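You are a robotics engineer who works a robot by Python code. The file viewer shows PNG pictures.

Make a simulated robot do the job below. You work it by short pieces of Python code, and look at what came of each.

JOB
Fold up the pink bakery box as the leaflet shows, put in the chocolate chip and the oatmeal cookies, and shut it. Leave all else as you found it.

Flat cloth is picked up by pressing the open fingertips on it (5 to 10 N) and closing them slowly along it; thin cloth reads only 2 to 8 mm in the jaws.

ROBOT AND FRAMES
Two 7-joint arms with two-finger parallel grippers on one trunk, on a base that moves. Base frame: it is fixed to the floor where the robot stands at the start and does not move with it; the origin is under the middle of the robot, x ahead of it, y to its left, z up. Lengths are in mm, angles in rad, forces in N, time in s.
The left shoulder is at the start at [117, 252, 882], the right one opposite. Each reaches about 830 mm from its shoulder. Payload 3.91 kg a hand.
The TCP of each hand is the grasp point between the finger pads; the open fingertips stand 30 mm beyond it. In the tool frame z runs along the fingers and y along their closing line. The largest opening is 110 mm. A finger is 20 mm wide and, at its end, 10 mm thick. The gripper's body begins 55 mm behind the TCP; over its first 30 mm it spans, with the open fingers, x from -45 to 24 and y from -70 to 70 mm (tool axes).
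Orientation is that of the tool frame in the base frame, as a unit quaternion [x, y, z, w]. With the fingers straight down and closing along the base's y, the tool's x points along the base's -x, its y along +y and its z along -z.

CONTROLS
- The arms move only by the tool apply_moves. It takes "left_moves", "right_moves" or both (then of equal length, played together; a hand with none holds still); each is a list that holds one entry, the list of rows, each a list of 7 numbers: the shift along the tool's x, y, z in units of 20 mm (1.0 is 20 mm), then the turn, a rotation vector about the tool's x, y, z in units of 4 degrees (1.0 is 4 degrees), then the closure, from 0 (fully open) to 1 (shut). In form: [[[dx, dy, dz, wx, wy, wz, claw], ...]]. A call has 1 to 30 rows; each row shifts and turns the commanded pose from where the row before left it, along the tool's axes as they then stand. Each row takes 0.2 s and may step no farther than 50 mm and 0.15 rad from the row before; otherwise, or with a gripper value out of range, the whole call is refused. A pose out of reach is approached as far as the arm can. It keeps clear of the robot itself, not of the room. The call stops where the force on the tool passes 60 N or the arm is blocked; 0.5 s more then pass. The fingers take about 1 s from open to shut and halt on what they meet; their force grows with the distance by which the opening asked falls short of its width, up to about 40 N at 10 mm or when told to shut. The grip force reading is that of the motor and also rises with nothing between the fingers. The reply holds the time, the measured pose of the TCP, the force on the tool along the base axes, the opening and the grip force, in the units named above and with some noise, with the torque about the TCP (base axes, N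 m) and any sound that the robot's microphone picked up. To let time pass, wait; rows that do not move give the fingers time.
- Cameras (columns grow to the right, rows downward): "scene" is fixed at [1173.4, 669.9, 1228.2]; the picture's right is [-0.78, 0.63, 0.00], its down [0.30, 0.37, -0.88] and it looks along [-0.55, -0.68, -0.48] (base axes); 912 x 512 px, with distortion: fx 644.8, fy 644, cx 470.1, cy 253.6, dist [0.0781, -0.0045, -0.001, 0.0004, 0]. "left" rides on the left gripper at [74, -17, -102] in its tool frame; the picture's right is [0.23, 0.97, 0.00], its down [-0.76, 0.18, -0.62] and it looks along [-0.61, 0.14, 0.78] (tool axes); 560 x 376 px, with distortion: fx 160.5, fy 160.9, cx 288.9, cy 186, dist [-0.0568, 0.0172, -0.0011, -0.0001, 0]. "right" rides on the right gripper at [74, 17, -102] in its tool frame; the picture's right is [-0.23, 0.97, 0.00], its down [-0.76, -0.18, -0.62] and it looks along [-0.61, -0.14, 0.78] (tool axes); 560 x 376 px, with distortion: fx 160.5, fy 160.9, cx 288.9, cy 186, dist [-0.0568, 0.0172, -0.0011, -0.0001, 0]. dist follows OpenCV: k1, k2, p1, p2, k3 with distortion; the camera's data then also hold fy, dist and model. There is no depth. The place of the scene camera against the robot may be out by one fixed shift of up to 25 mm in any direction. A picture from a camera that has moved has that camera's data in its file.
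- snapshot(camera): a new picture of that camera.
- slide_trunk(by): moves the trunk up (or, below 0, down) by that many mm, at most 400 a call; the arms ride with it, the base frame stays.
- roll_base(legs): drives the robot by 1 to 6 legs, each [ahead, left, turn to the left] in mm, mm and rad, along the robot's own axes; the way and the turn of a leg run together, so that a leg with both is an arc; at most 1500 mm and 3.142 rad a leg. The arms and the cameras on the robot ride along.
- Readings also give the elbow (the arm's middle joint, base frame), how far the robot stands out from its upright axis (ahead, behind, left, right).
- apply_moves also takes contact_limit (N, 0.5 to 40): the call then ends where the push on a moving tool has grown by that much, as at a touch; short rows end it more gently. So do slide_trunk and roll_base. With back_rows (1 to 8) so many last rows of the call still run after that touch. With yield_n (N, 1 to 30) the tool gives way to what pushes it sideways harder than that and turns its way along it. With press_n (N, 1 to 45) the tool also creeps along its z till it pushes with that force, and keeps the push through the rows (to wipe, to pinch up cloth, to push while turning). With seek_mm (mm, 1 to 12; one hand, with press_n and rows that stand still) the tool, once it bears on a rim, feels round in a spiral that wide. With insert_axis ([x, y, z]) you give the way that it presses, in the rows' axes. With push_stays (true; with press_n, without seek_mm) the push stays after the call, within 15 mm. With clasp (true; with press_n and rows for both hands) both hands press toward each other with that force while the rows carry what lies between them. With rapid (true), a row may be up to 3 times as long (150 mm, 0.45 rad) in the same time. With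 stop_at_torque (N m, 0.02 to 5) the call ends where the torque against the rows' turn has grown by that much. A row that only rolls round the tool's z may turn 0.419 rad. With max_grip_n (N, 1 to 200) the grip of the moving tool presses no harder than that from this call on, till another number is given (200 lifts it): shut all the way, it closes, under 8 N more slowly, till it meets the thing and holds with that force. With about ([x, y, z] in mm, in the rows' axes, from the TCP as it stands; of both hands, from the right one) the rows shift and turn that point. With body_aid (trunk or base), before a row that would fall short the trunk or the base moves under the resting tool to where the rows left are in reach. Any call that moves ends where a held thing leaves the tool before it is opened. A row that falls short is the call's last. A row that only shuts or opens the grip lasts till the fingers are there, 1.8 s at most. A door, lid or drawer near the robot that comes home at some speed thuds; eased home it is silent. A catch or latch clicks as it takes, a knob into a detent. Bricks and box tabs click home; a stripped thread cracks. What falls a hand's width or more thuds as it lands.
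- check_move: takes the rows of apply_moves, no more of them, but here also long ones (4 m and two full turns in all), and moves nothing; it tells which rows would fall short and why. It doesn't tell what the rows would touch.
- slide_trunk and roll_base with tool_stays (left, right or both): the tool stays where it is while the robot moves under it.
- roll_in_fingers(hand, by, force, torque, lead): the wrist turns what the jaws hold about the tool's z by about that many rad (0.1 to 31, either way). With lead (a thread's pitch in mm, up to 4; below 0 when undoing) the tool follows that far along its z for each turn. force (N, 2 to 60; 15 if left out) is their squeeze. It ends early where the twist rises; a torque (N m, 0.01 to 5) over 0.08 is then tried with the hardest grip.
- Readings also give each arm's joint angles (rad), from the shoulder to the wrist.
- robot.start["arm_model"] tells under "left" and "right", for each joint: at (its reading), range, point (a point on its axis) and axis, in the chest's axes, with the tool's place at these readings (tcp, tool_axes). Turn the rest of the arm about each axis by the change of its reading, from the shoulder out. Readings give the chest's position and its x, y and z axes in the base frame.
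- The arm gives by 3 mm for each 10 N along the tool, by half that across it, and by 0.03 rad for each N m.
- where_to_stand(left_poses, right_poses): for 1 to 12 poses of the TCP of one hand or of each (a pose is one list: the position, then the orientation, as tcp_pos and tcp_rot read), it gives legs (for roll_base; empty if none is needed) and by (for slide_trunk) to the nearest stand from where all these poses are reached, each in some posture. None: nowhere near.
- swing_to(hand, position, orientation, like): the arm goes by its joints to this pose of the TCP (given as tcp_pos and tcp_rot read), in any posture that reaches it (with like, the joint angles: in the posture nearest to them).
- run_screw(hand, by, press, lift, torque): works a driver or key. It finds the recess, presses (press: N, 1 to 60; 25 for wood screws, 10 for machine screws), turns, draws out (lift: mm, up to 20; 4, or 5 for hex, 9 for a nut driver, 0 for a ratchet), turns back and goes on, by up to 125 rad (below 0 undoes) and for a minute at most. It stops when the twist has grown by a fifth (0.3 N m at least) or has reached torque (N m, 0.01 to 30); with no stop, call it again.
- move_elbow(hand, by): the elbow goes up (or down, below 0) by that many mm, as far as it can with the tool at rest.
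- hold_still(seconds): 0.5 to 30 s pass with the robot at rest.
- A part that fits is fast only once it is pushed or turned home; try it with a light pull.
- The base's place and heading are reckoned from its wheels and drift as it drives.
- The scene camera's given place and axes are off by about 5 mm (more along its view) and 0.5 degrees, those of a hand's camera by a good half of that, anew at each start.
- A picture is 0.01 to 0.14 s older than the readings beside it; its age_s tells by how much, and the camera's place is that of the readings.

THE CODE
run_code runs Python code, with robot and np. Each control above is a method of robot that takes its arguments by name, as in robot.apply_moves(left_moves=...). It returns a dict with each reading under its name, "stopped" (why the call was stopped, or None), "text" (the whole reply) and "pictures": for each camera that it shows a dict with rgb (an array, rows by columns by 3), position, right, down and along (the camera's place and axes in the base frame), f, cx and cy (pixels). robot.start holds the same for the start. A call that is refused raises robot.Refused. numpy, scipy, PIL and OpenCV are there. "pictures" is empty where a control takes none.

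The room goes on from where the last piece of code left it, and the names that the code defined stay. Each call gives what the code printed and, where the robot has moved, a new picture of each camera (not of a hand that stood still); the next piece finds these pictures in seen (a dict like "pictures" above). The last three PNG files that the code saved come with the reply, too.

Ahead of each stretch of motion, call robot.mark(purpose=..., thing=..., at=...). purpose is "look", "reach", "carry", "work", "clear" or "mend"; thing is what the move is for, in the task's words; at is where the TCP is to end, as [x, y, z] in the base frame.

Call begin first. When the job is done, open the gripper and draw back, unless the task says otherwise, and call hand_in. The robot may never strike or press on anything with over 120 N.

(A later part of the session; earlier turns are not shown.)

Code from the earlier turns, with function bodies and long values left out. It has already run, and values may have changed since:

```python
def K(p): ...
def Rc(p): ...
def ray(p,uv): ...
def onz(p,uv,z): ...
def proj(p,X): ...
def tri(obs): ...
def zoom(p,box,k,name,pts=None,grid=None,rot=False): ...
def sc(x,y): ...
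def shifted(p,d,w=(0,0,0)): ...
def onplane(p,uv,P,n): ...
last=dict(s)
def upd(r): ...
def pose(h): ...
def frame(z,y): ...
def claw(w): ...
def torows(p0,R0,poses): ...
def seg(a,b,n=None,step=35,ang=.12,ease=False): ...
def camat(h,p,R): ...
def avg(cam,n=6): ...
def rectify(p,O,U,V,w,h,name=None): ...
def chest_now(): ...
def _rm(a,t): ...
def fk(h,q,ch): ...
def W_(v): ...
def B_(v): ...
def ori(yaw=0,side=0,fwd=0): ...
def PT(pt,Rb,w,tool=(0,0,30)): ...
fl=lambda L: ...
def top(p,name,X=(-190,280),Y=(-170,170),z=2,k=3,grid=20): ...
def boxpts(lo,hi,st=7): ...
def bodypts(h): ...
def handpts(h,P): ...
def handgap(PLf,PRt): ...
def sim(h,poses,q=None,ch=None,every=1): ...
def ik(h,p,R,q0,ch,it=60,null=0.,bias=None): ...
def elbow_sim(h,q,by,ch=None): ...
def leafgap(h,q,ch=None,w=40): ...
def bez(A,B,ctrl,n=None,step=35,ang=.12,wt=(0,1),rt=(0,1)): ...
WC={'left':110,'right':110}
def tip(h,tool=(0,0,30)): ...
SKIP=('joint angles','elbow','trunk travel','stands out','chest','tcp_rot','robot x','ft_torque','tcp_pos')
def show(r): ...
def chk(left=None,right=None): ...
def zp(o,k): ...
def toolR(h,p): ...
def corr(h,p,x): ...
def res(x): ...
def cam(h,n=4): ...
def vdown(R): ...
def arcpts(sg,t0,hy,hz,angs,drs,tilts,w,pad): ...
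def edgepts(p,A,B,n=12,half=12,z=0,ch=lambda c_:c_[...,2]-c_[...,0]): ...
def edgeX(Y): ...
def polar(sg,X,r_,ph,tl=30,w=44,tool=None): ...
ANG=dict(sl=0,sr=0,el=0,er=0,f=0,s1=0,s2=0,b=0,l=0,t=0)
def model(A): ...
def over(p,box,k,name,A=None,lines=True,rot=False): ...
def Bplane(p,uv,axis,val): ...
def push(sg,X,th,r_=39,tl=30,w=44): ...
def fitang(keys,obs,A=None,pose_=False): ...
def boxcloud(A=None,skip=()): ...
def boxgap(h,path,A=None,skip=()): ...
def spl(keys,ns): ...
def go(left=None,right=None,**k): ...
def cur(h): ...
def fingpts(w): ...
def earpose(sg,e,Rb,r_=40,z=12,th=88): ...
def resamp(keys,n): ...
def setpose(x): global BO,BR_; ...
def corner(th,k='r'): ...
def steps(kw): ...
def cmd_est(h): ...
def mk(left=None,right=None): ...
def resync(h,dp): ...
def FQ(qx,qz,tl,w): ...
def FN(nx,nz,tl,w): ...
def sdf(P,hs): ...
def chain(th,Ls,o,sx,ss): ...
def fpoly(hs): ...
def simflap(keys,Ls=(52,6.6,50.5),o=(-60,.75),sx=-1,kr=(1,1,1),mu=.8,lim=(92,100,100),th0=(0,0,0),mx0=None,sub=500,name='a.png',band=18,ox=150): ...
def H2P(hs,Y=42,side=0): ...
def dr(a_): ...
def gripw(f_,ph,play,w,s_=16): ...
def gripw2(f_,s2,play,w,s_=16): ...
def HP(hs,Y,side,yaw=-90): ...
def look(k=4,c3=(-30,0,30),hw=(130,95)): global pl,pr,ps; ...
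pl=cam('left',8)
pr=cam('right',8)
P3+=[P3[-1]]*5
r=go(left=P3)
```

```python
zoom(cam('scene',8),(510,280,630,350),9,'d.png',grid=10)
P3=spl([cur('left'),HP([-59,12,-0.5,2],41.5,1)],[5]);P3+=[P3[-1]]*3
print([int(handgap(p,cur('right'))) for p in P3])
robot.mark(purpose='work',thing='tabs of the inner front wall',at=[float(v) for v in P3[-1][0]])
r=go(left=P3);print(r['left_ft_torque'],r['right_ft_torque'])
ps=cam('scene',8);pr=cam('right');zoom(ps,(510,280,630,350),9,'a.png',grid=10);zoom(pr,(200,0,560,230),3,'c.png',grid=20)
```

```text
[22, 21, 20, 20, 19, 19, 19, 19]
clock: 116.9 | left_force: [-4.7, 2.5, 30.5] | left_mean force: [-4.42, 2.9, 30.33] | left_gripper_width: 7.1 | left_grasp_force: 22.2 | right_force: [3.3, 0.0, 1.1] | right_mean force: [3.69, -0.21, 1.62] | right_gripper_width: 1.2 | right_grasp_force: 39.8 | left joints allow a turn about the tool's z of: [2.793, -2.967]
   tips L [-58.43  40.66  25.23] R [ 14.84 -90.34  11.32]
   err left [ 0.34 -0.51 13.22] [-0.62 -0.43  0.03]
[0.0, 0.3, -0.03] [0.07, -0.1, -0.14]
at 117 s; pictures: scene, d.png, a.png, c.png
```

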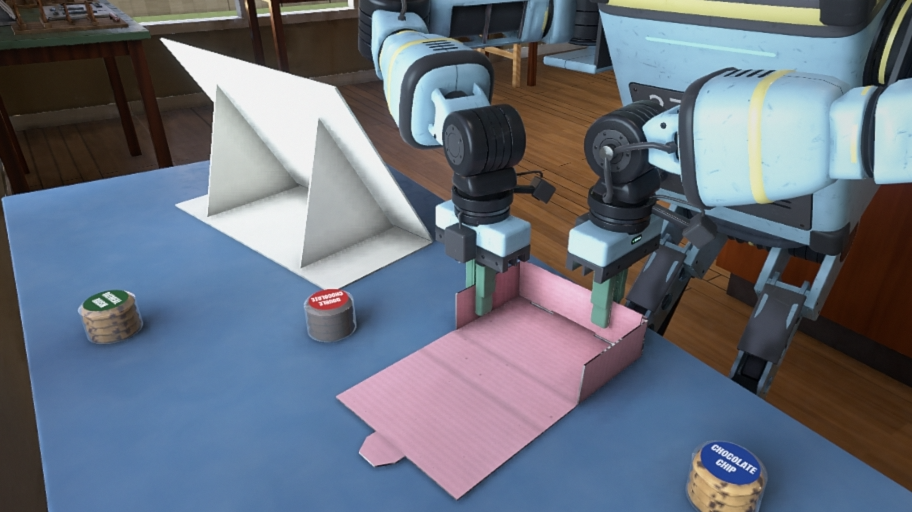

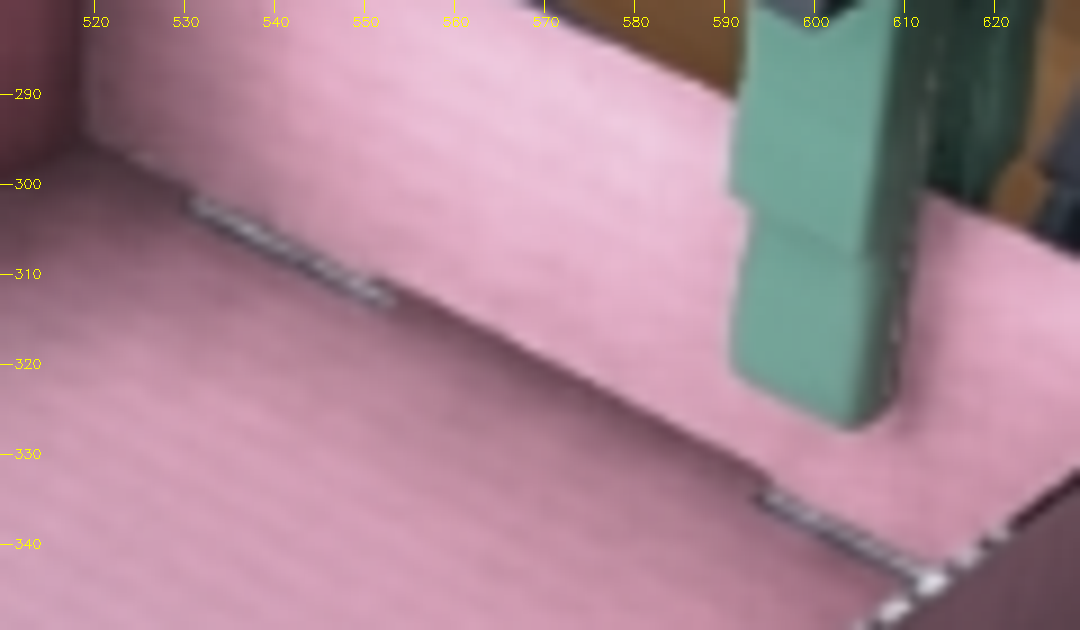

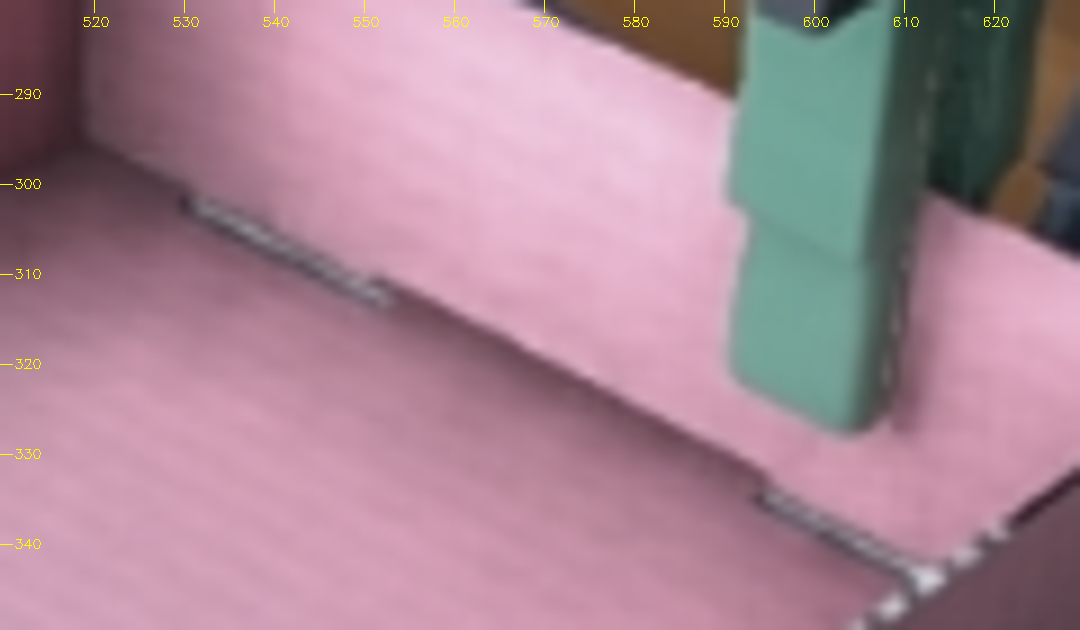

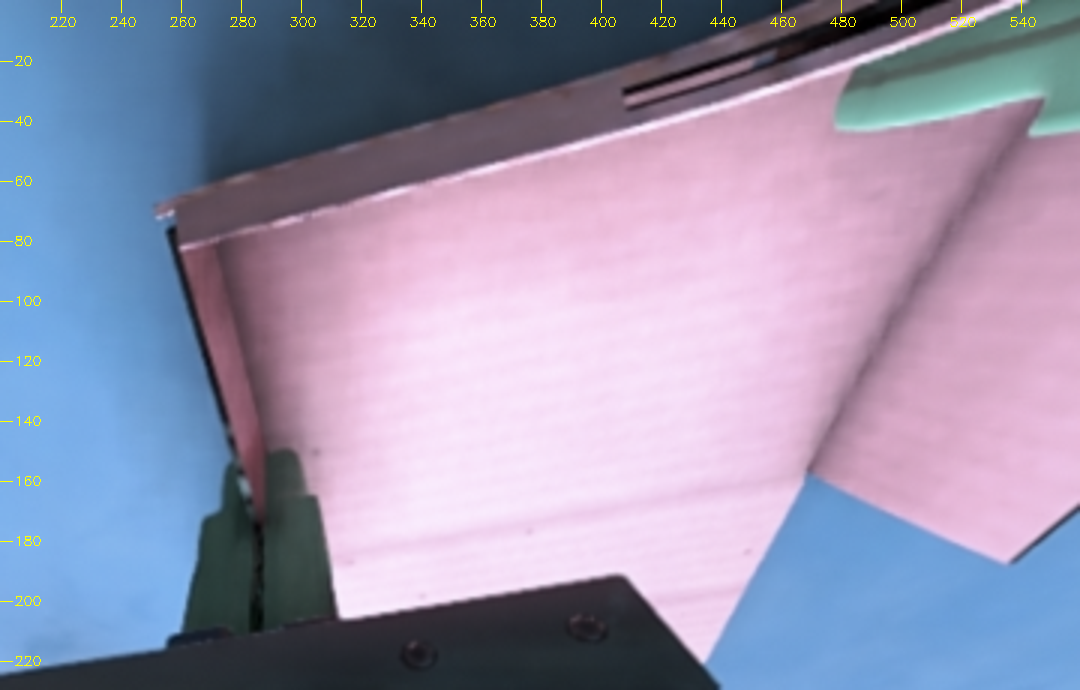

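```python
pl=cam('left',8)
for uv in[(570,282.3),(590,290.7),(620,304.3)]: print('top',Bplane(ps,uv,0,-53.3))
for uv in[(570,319.8),(553,310.5),(593,332)]: print('bottom',Bplane(ps,uv,0,-53.3))
for uv in[(532,301.7),(550.3,310.7),(596,334.3),(611,342.3)]: print('tab',Bplane(ps,uv,0,-53.3))
for uv in[(529.5,302.7),(552,314.6),(593,335.3),(610,344.3)]: print('slot edge',Bplane(ps,uv,2,1.5))
for uv in[(258,70),(260,83),(407,29.5),(409,36),(400,26),(400,47),(256,76)]: print('rcam',uv,Bplane(pr,uv,2,53.5))
obs=[(pr,'s2',3,(260,82)),(pr,'f',2,(251,70.5)),(pl,'s2',0,(308.5,125.5)),(ps,'s2',0,(641.5,316)),(pl,'sl',3,(307,113.5)),(pl,'sl',2,(452,153)),(ps,'sl',3,(646,320)),(ps,'sl',2,(584,365)),(ps,'sr',2,(455.5,293)),(pl,'f',0,(297,100)),(pr,'sl',2,(536.5,187))]
x=fitang(['f','s1','sl','sr'],obs,pose_=True)
zoom(pl,(275,90,335,140),16,'b.png',grid=10);zoom(pr,(380,0,560,70),6,'c.png',grid=10);zoom(ps,(620,300,660,365),14,'a.png',grid=10)
```

```text
top [-53.3   -8.54  56.08]
top [-53.3   20.3   57.26]
top [-53.3   60.99  57.67]
bottom [-53.3   -4.12   4.68]
bottom [-53.3  -30.71   5.5 ]
bottom [-53.3   30.01   4.15]
tab [-53.3  -65.     2.59]
tab [-53.3  -34.88   3.21]
tab [-53.3   34.42   3.11]
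tab [-53.3   55.48   2.75]
slot edge [-50.54 -66.76   1.5 ]
slot edge [-50.14 -29.41   1.5 ]
slot edge [-51.07  31.93   1.5 ]
slot edge [-50.77  56.03   1.5 ]
rcam (258, 70) [-57.75 -88.3   53.5 ]
rcam (260, 83) [-52.59 -89.07  53.5 ]
rcam (407, 29.5) [-57.7  -23.93  53.5 ]
rcam (409, 36) [-55.45 -22.63  53.5 ]
rcam (400, 26) [-59.41 -26.97  53.5 ]
rcam (400, 47) [-52.55 -25.6   53.5 ]
rcam (256, 76) [-55.73 -89.99  53.5 ]
{'f': np.float64(91.2), 's1': np.float64(59.9), 'sl': np.float64(87.8), 'sr': np.float64(89.6), 'dx': np.float64(-1.0), 'dy': np.float64(0.0), 'dyaw': np.float64(0.7)} [-1.1  0.5 -0.3 -1.3  2.4  0.3  0.4 -1.2  0.7  2.6  2.1  1.6  0.2 -1.8 -0.3 -1.1 -0.2  0.4  0.7 -0.8  2.5 -1.7]
at 117 s; pictures: b.png, c.png, a.png
```

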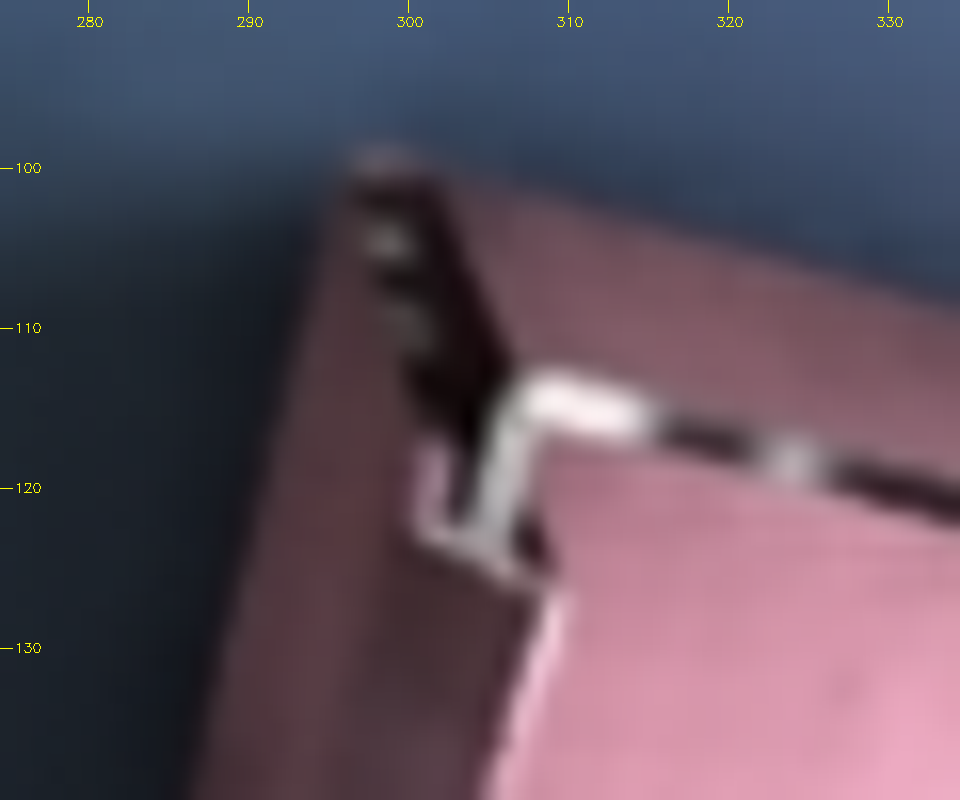

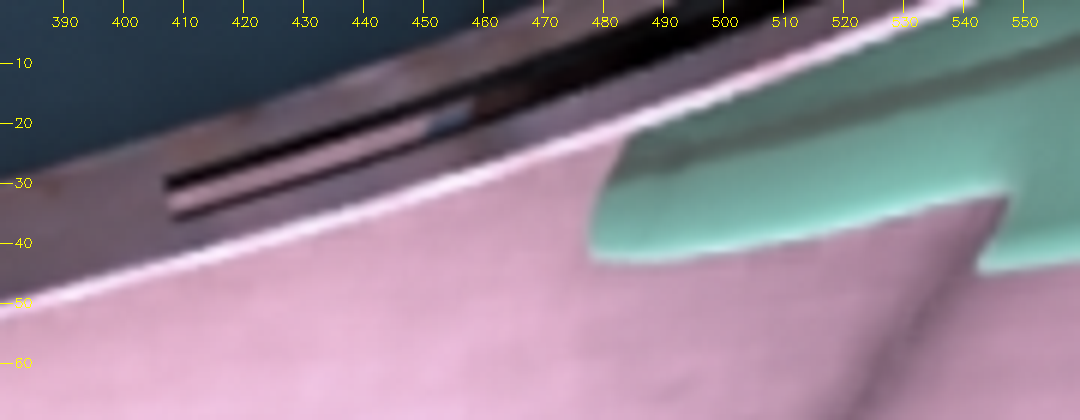

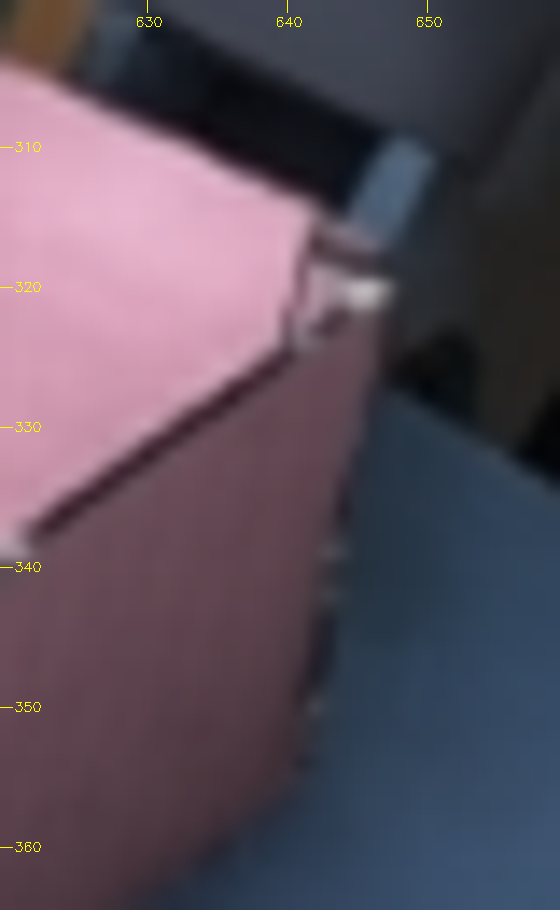

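```python
ANG.update(f=91,s1=60,s2=119,sl=88,sr=90,el=90,er=90)
P3=spl([cur('left'),HP([-59.5,3,-0.5,0],41.5,1)],[6]);P3+=[P3[-1]]*2
robot.mark(purpose='work',thing='tabs of the inner front wall',at=[float(v) for v in P3[-1][0]])
r=go(left=P3,max_grip_n=18);print(r['left_ft_torque'],r['right_ft_torque'])
ps=cam('scene',8);pr=cam('right');zoom(ps,(510,280,630,350),9,'a.png',grid=10);zoom(pr,(200,0,560,230),3,'c.png',grid=20)
```

```text
clock: 118.6 | left_force: [-2.7, 1.3, 23.8] | left_mean force: [-3.2, 1.13, 25.69] | left_gripper_width: 7.4 | left_grasp_force: 17.8 | right_force: [2.9, 0.1, 1.8] | right_mean force: [2.71, -0.37, 1.33] | right_gripper_width: 1.2 | right_grasp_force: 40.3 | left joints allow a turn about the tool's z of: [2.793, -2.967]
   tips L [-57.93  41.15  14.83] R [ 15.   -90.75  12.62]
   err left [ 1.38 -0.15 11.82] [-0.37 -0.36  0.19]
[0.0, 0.26, -0.1] [-0.01, -0.14, -0.2]
at 119 s; pictures: scene, left, a.png, c.png
```

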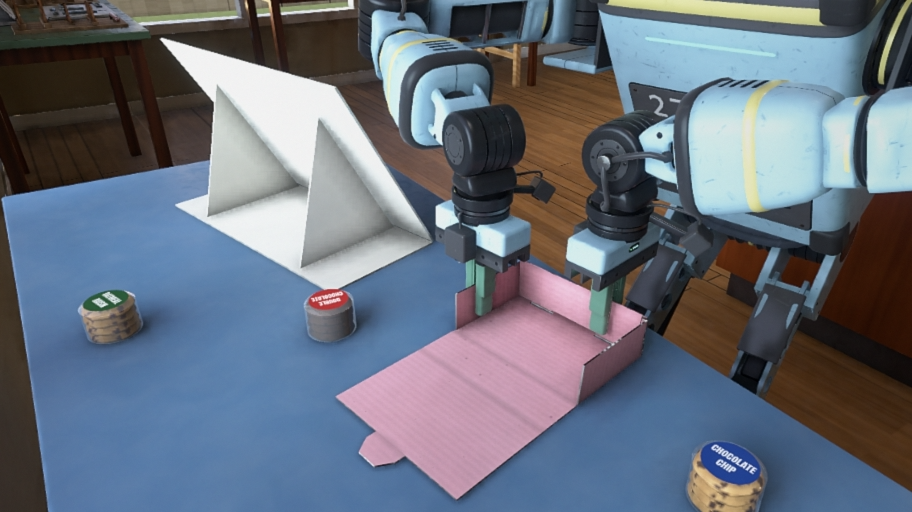

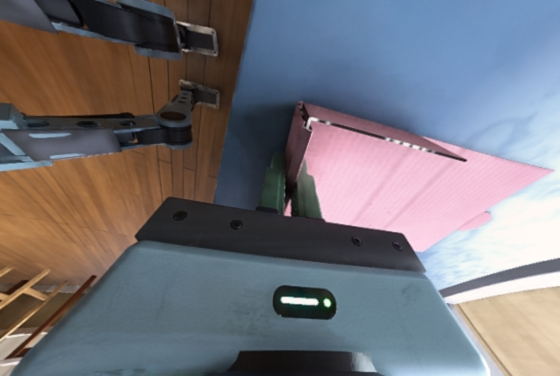

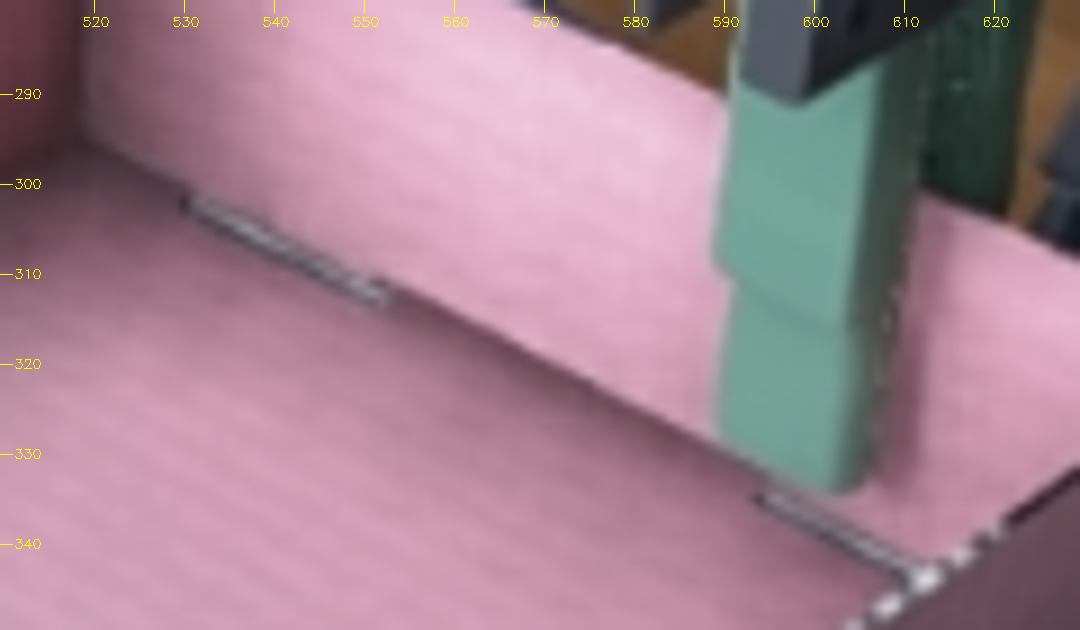

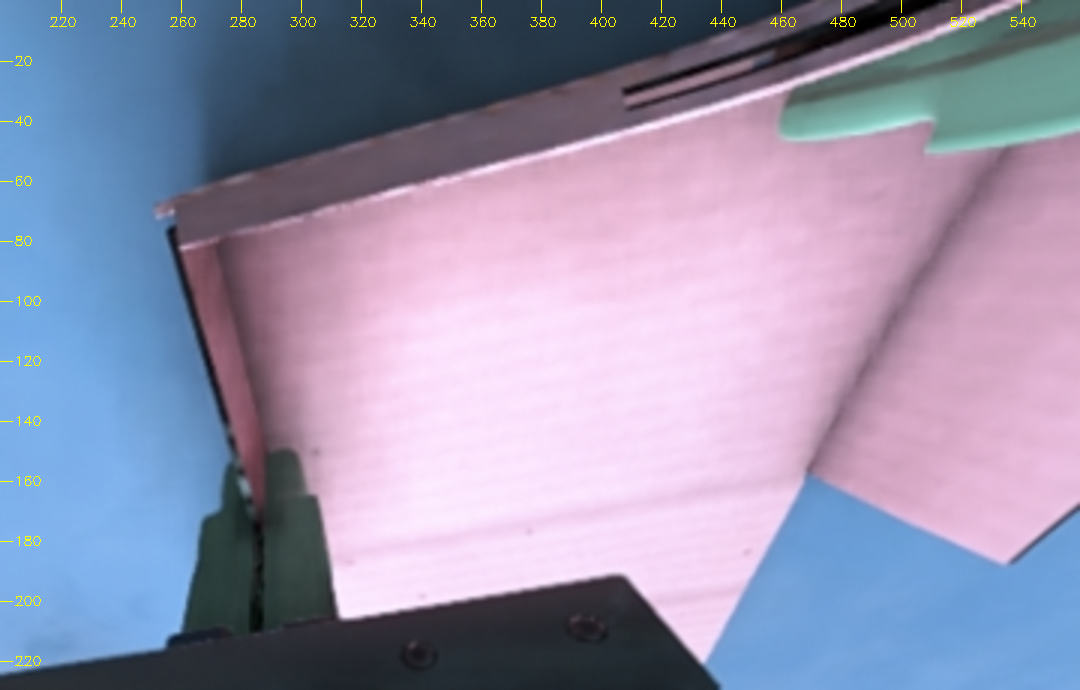

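```python
for h in('left','right'): print(h,[j['range'] for j in robot.start['arm_model'][h]['joints']] if 'joints' in robot.start['arm_model'][h] else robot.start['arm_model'][h], last[h+'_joint angles'])
Lh=HP([-59,12,-0.5,0],41.3,1)
kr=[cur('right'),PT([13,-90.5,16],ori(0,0),18),PT([-8,-91,58],ori(0,-8),20),PT([-38,-82,70],ori(0,-16,-2),8),PT([-50,-72,63],ori(0,-18,-3),0)]
PRr=spl(kr,[2,3,2,2])
Lm=(*pose('left'),7.4)
print([int(handgap(Lm,p)) for p in PRr],handgap(Lm,PT([-50,-72,55],ori(0,-18,-3),0)));print(boxgap('right',resamp([cur('right')]+PRr,27)))
sim('right',PRr);chk(right=PRr)
```

```text
left {'at': [2.85763, 1.08786, -1.54462, 1.77779, 1.95302, -2.0101, 0.77964], 'range': [[-1.15192, 2.96706], [-0.40143, 2.56563], [-2.56563, 2.56563], [0.03491, 2.51327], [-2.86234, 2.86234], [-2.00713, 2.00713], [-3.00197, 3.00197]], 'point': [[20.0, 182.0, 0.0], [20.0, 252.0, 0.0], [33.0, 340.4, 44.5], [70.0, 532.8, 174.1], [94.0, 493.4, 265.9], [134.0, 360.5, 422.0], [170.9, 360.5, 381.2]], 'axis': [[0.0, -1.0, 0.0], [-0.96, 0.0, 0.2801], [-0.1301, -0.8856, -0.4458], [0.9661, -0.0121, -0.2578], [-0.1914, 0.6364, -0.7473], [-0.5209, -0.7111, -0.4721], [-0.6715, -0.0001, 0.741]], 'slides': [False, False, False, False, False, False, False], 'tcp': [261.6, 360.5, 281.2], 'tool_axes': [[-0.741, 0.0001, -0.6715], [0.0, 1.0, 0.0001], [0.6715, 0.0001, -0.741]]} [2.173, 0.407, -1.845, 1.93, 1.539, -1.295, -0.068]
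right {'at': [2.87526, 0.32149, -1.23622, 1.59331, -0.95836, 2.0101, -1.63555], 'range': [[-1.15192, 2.96706], [-0.40143, 2.56563], [-2.56563, 2.56563], [0.03491, 2.51327], [-2.86234, 2.86234], [-2.00713, 2.00713], [-3.00197, 3.00197]], 'point': [[20.0, -182.0, 0.0], [20.0, -252.0, 0.0], [44.9, -283.6, 91.4], [96.0, -330.3, 315.8], [79.3, -250.4, 378.3], [28.4, -61.8, 452.2], [65.3, -61.7, 411.5]], 'axis': [[0.0, -1.0, 0.0], [0.9647, 0.0, -0.2632], [0.2497, -0.316, 0.9153], [-0.9385, -0.3116, 0.1485], [-0.2438, 0.903, 0.3538], [-0.7395, 0.0629, -0.6702], [0.6716, 0.0007, -0.7409]], 'slides': [False, False, False, False, False, False, False], 'tcp': [156.0, -61.6, 311.5], 'tool_axes': [[-0.7409, -0.0018, -0.6716], [-0.0018, 1.0, -0.0007], [0.6716, 0.0007, -0.7409]]} [2.152, 0.389, -1.831, 1.686, -1.571, 1.328, -1.834]
[20, 20, 22, 25, 26, 28, 30, 30, 27] 27.207726212037404
[1, 3, 5, 7, 8, 9, 9, 8, 8, 8, 7, 8, 8, 9, 11, 11, 11, 12, 13, 14, 13, 11, 10, 9, 8, 6, 4]
  right 0 [ 2.15  0.39 -1.83  1.68 -1.56  1.33 -1.84] 0.0 elbow [ 643. -136. 1087.] leaf [101.  35. 115.]
  right 1 [ 2.16  0.4  -1.82  1.69 -1.56  1.33 -1.83] 0.0 elbow [ 642. -137. 1088.] leaf [102.  36. 115.]
  right 2 [ 2.17  0.42 -1.81  1.73 -1.55  1.33 -1.83] 0.0 elbow [ 640. -146. 1092.] leaf [107.  40. 110.]
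  right 3 [ 2.19  0.47 -1.78  1.79 -1.52  1.31 -1.82] 0.0 elbow [ 636. -162. 1098.] leaf [116.  47. 102.]
  right 4 [ 2.19  0.52 -1.75  1.85 -1.51  1.28 -1.81] 0.0 elbow [ 631. -178. 1100.] leaf [123.  53.  96.]
  right 5 [ 2.18  0.57 -1.72  1.91 -1.49  1.24 -1.8 ] 0.0 elbow [ 625. -193. 1098.] leaf [129.  59.  93.]
  right 6 [ 2.17  0.61 -1.7   1.97 -1.47  1.2  -1.79] 0.0 elbow [ 621. -204. 1093.] leaf [132.  63.  94.]
  right 7 [ 2.15  0.62 -1.69  1.99 -1.47  1.18 -1.77] 0.0 elbow [ 620. -207. 1090.] leaf [132.  65.  97.]
  right 8 [ 2.14  0.61 -1.7   1.99 -1.48  1.16 -1.76] 0.0 elbow [ 621. -204. 1086.] leaf [128.  64. 101.]
every row is in reach
at 119 s; pictures: scene
```

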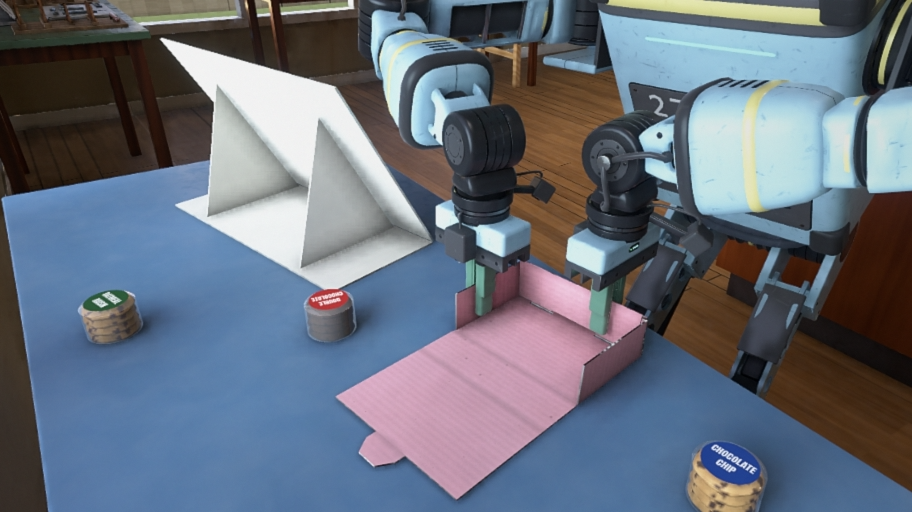

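```python
PLl=spl([cur('left'),Lh],[3])
robot.mark(purpose='reach',thing='top of the front wall of the pink bakery box',at=[float(v) for v in PRr[-1][0]])
r=go(left=PLl,right=PRr,max_grip_n=10);print(r['left_ft_torque'],r['right_ft_torque'])
ps=cam('scene',8);pr=cam('right');zoom(ps,(490,230,660,370),6,'a.png',grid=10);zoom(pr,(200,40,480,230),4,'c.png',grid=20)
```

```text
clock: 120.8 | left_force: [-1.8, 0.0, 4.2] | left_gripper_width: 7.4 | left_grasp_force: 9.8 | right_force: [0.4, 0.2, -1.0] | right_gripper_width: 0.0 | right_grasp_force: 31.7 | left joints allow a turn about the tool's z of: [2.793, -2.967] | right joints allow a turn about the tool's z of: [4.712, -1.222]
   tips L [-57.75  40.75  14.03] R [-49.3  -71.12  61.81]
   err left [ 1.15 -0.28  2.02] [-0.53 -0.19  0.03]
   err right [ 0.55  0.9  -1.17] [-0.04 -0.23 -0.25]
[0.0, 0.07, -0.01] [0.0, -0.01, 0.0]
at 121 s; pictures: scene, right, a.png, c.png
```

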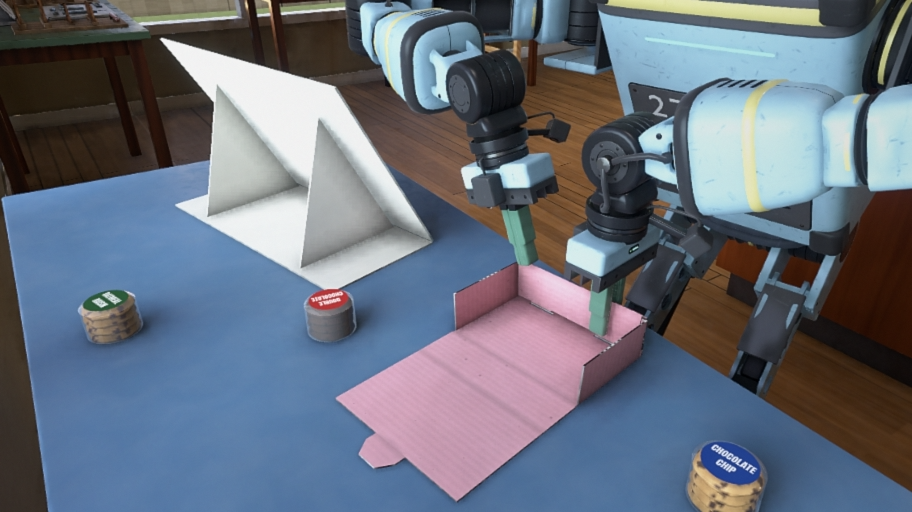

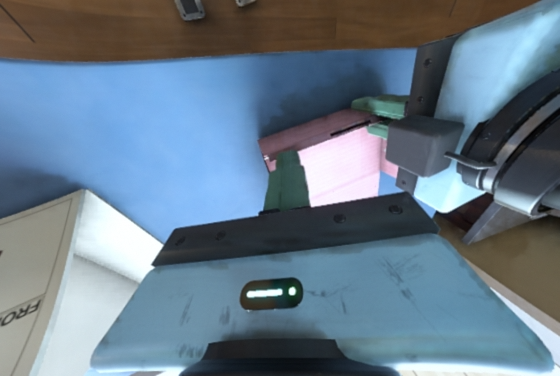

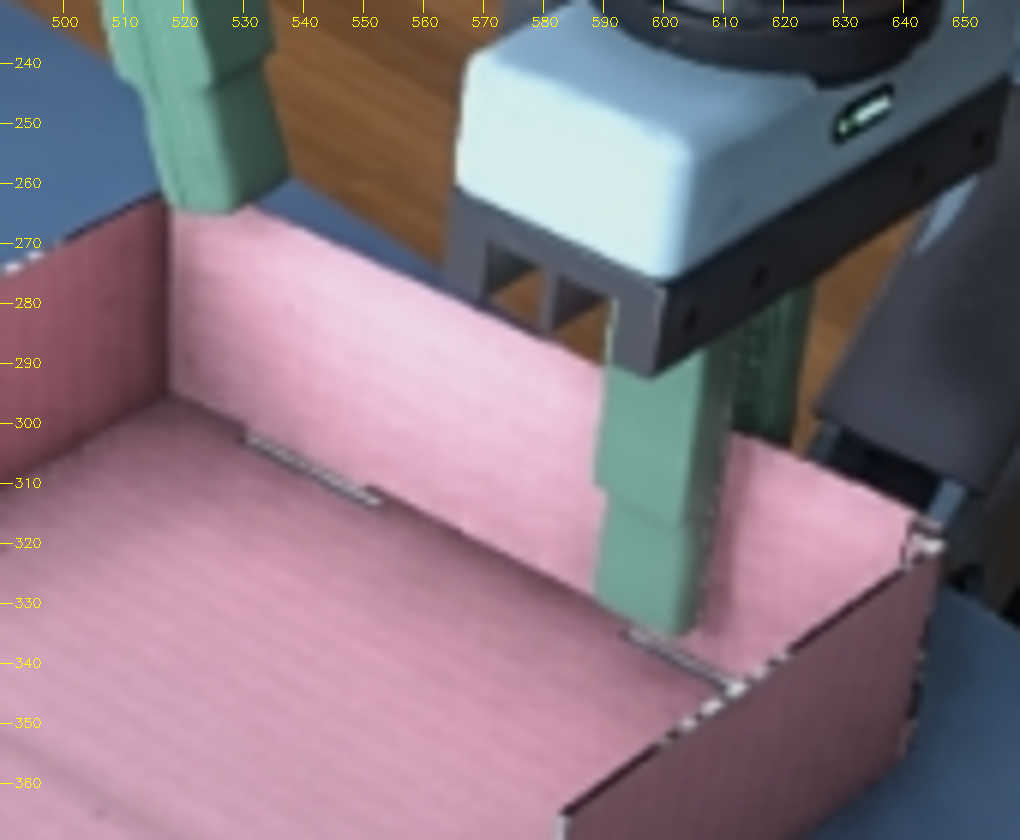

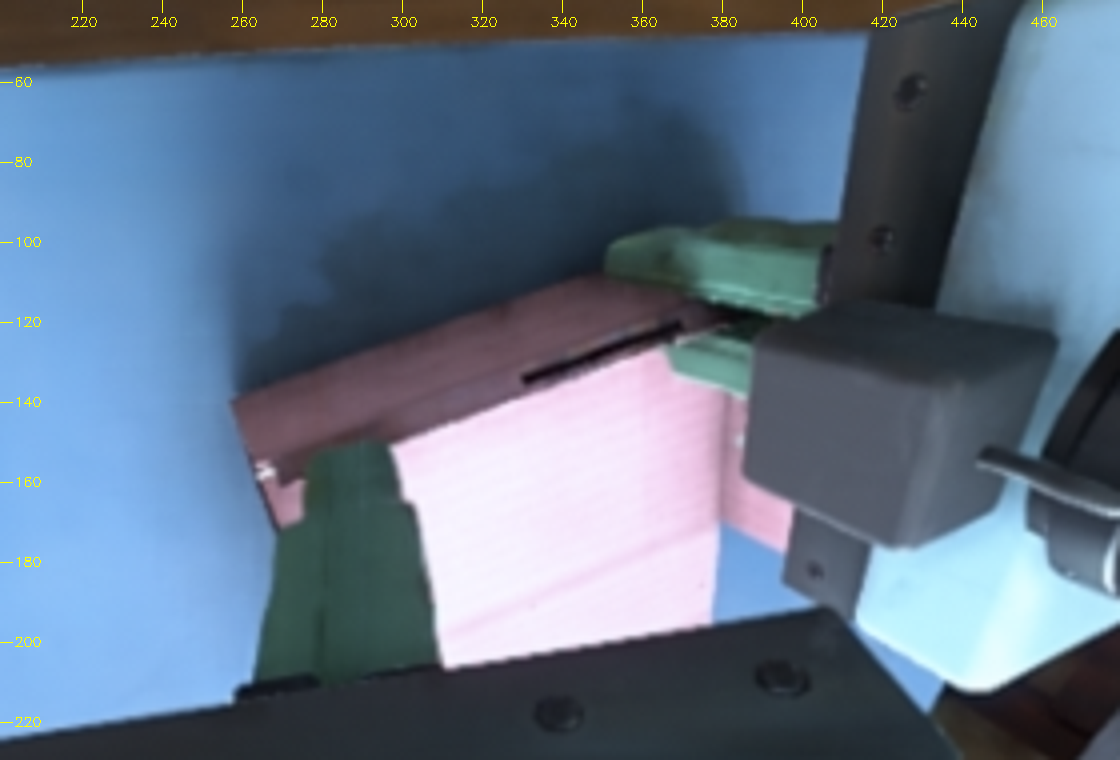

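```python
PRr=spl([cur('right'),PT([-51.5,-70,46],ori(0,-18,-3),0)],[7]);PRr+=[PRr[-1]]*2
robot.mark(purpose='work',thing='tabs of the inner front wall',at=[float(v) for v in PRr[-1][0]])
r=go(right=PRr);print(r['left_ft_torque'],r['right_ft_torque'])
ps=cam('scene',8);pr=cam('right');zoom(ps,(490,230,660,370),6,'a.png',grid=10);zoom(pr,(200,40,480,230),4,'c.png',grid=20)
```

```text
clock: 122.7 | left_force: [0.5, 0.2, 0.0] | left_mean force: [1.1, -0.36, 1.49] | left_gripper_width: 7.7 | left_grasp_force: 11.2 | right_force: [-0.3, -8.2, 26.2] | right_mean force: [-0.48, -7.93, 26.55] | right_gripper_width: 0.0 | right_grasp_force: 31.1 | right joints allow a turn about the tool's z of: [4.712, -1.222]
   tips L [-56.76  40.75  14.43] R [-50.65 -70.    57.71]
   err right [ 0.63  0.02 11.73] [-0.05 -0.34 -0.27]
[-0.04, 0.07, -0.02] [-0.19, 0.2, -0.02]
at 123 s; pictures: scene, right, a.png, c.png
```

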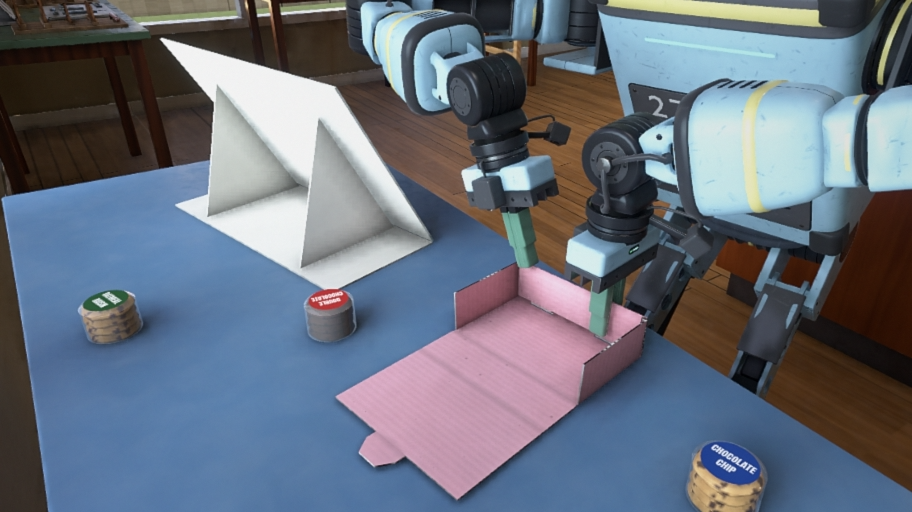

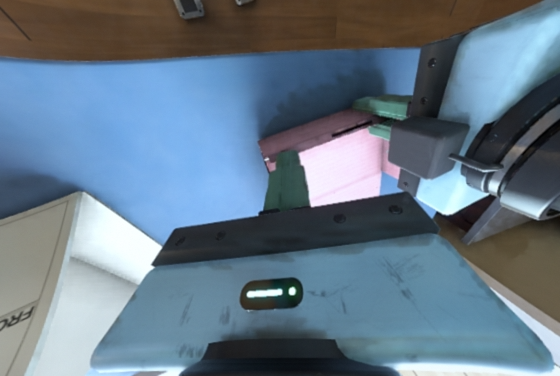

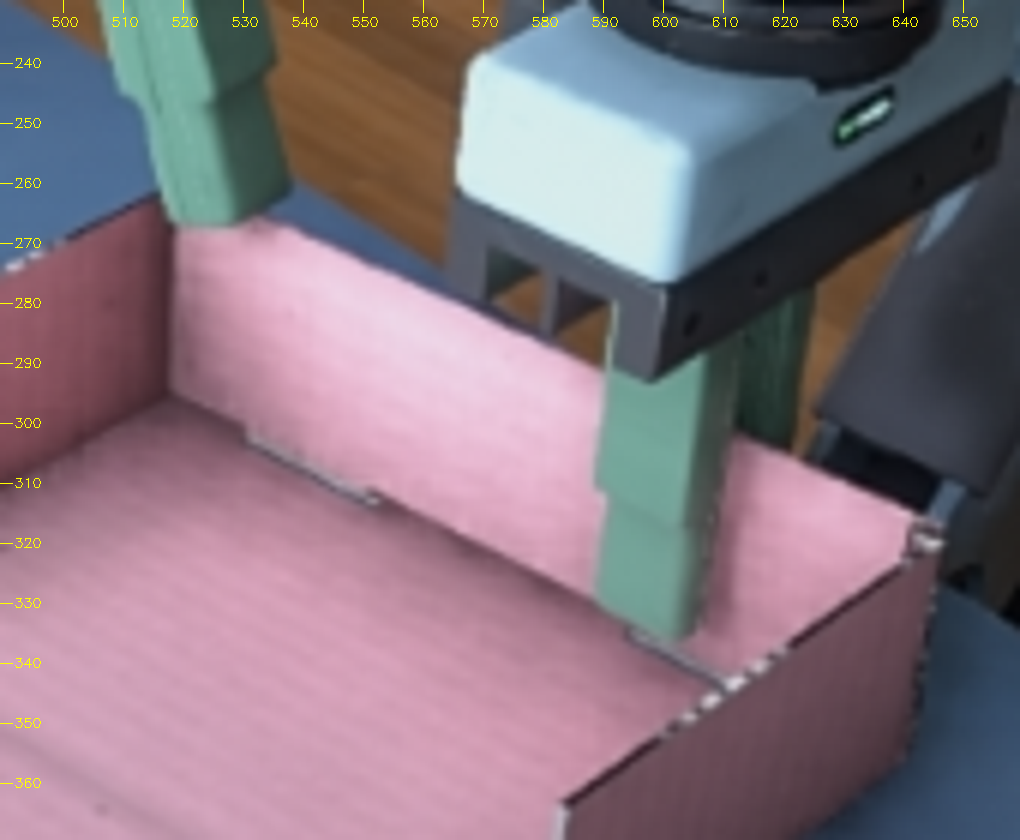

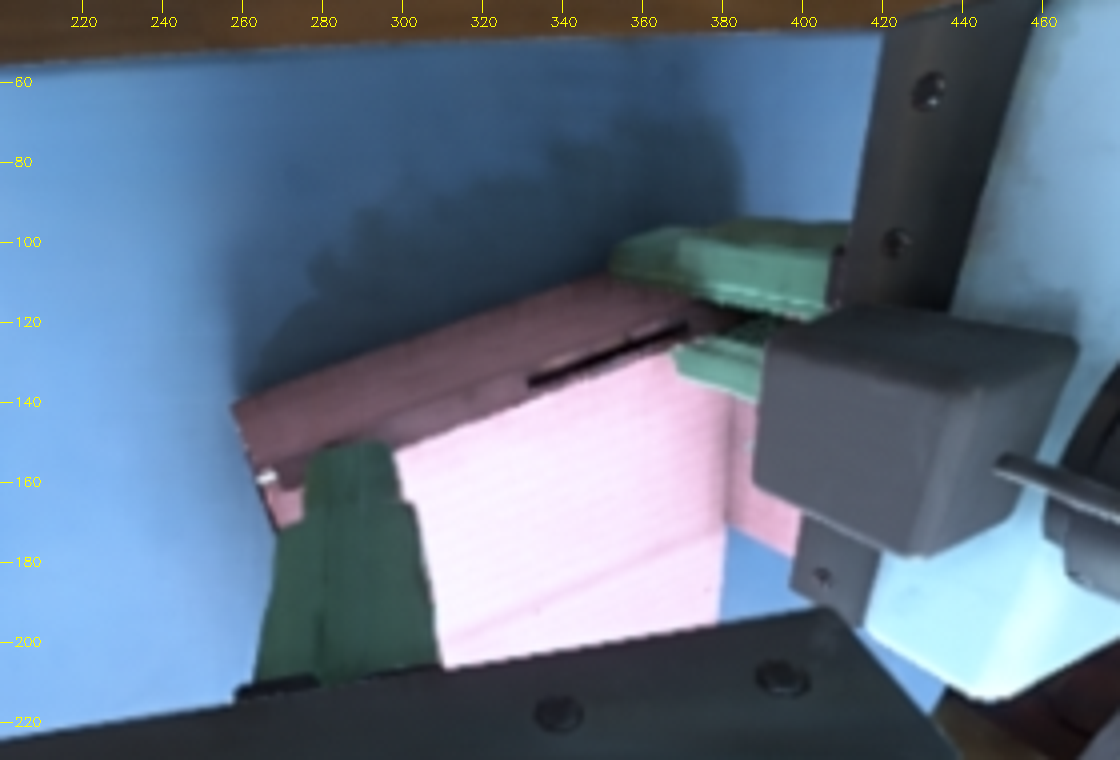

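```python
print(r['text'])
ps=cam('scene',12);pl=cam('left',8);pr=cam('right',8)
zoom(ps,(515,290,565,320),20,'a.png',grid=5);zoom(pl,(275,90,335,140),16,'b.png',grid=10);zoom(ps,(620,300,660,365),14,'c.png',grid=10)
```

```text
clock: 122.7
left_tcp_pos: [644.4, 276.9, 823.9]
left_tcp_rot: [0.676, 0.737, -0.009, 0.008]
left_force: [0.5, 0.2, 0.0]
left_mean force: [1.1, -0.36, 1.49]
left_ft_torque: [-0.04, 0.07, -0.02]
left_gripper_width: 7.7
left_grasp_force: 11.2
left_joint angles: [2.187, 0.407, -1.861, 1.929, 1.55, -1.278, -0.073]
left_elbow: [568.9, 570.1, 1097.1]
right_tcp_pos: [661.7, 157.2, 865.7]
right_tcp_rot: [-0.035, 0.987, 0.155, -0.029]
right_force: [-0.3, -8.2, 26.2]
right_mean force: [-0.48, -7.93, 26.55]
right_ft_torque: [-0.19, 0.2, -0.02]
right_gripper_width: 0.0
right_grasp_force: 31.1
right_joint angles: [2.138, 0.604, -1.703, 1.993, -1.501, 1.152, -1.747]
right_elbow: [622.3, -203.5, 1084.1]
right joints allow a turn about the tool's z of: [4.712, -1.222]
trunk travel left (down, up): [-345.0, 169.0]
robot x, y, heading: [217.0, 174.3, 0.097]
stands out: [494.0, 309.0, 423.0, 482.0]
chest position: [272.7, 180.4, 1091.1]
chest axes: [[0.8523, 0.0874, -0.5157], [-0.1017, 0.9948, 0.0006], [0.5131, 0.052, 0.8568]]
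at 123 s; pictures: a.png, b.png, c.png
```

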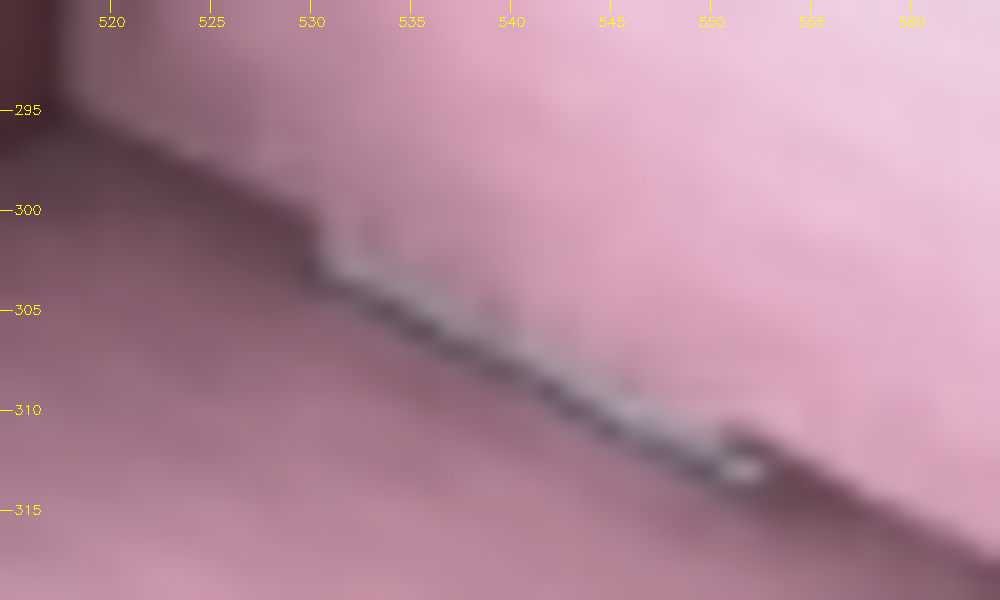

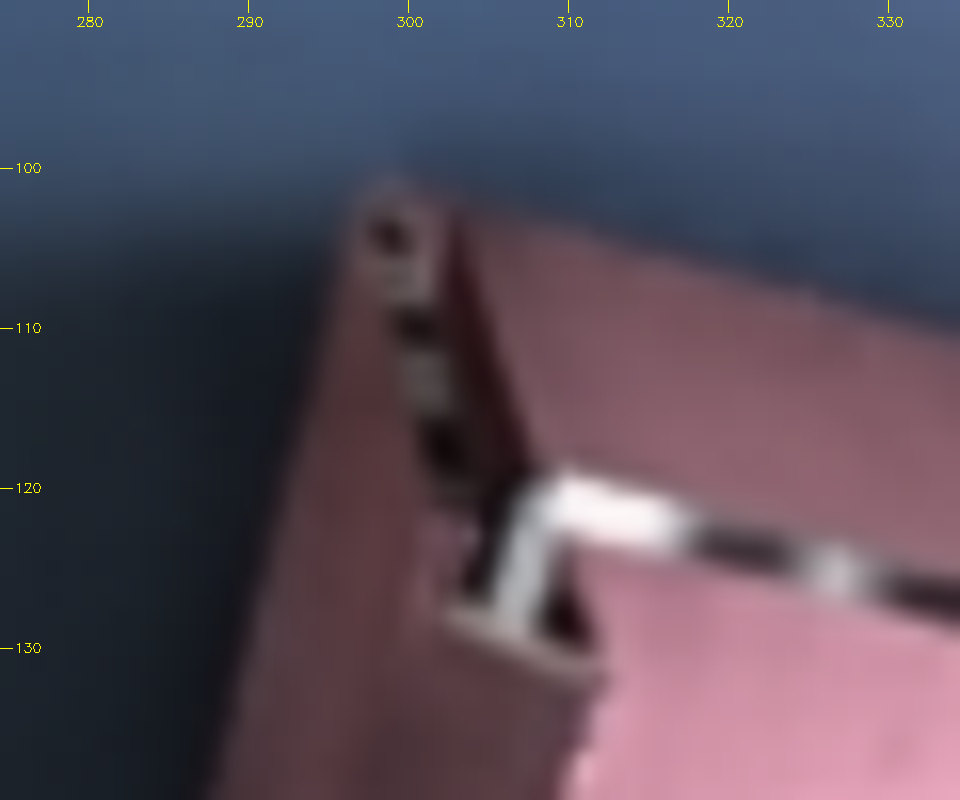

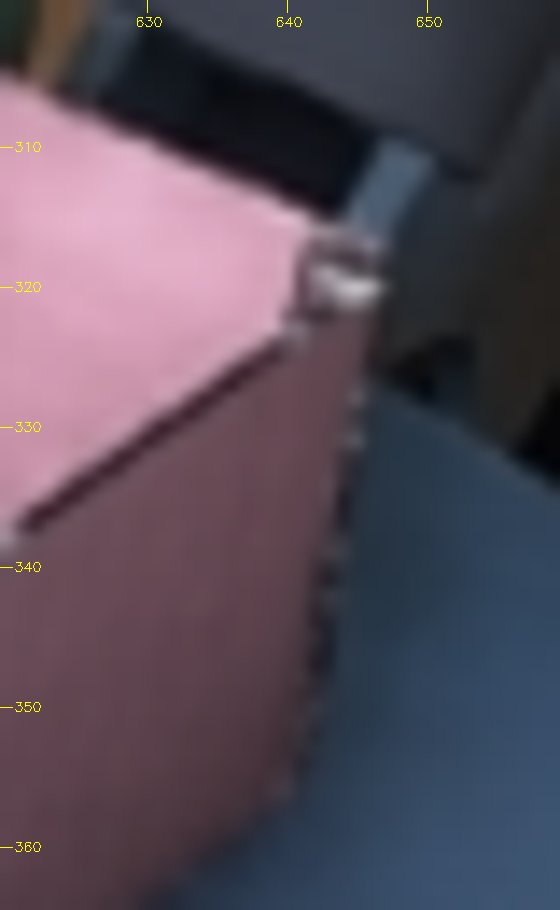

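```python
PRr=spl([cur('right'),PT([-51.5,-72,41],ori(0,-18,-3),0)],[4]);PRr+=[PRr[-1]]*3
r=go(left=[cur('left')],right=PRr,max_grip_n=5);print(r['left_ft_torque'],r['right_ft_torque'])
ps=cam('scene',12);pl=cam('left',8);pr=cam('right',8)
zoom(ps,(515,290,565,320),20,'a.png',grid=5);zoom(pl,(275,90,335,140),16,'b.png',grid=10);zoom(ps,(490,230,660,370),6,'c.png',grid=10)
```

```text
clock: 124.4 | left_force: [1.3, -1.5, 0.1] | left_mean force: [1.25, -1.94, 0.33] | left_gripper_width: 8.7 | left_grasp_force: 3.4 | right_force: [-1.1, -1.2, 30.4] | right_mean force: [-0.92, -2.14, 30.63] | right_gripper_width: 0.0 | right_grasp_force: 31.2 | left joints allow a turn about the tool's z of: [2.793, -2.967] | right joints allow a turn about the tool's z of: [4.712, -1.222] | heard: click, click
   tips L [-57.56  41.08  11.72] R [-49.35 -69.62  56.1 ]
   err left [ 1.15 -0.28 -0.28] [ 0.11 -0.54  0.44]
   err right [ 1.95  2.11 15.03] [ 0.54 -0.4  -0.06]
[0.02, 0.06, 0.07] [-0.07, 0.19, 0.06]
at 124 s; pictures: scene, right, a.png, b.png, c.png
```

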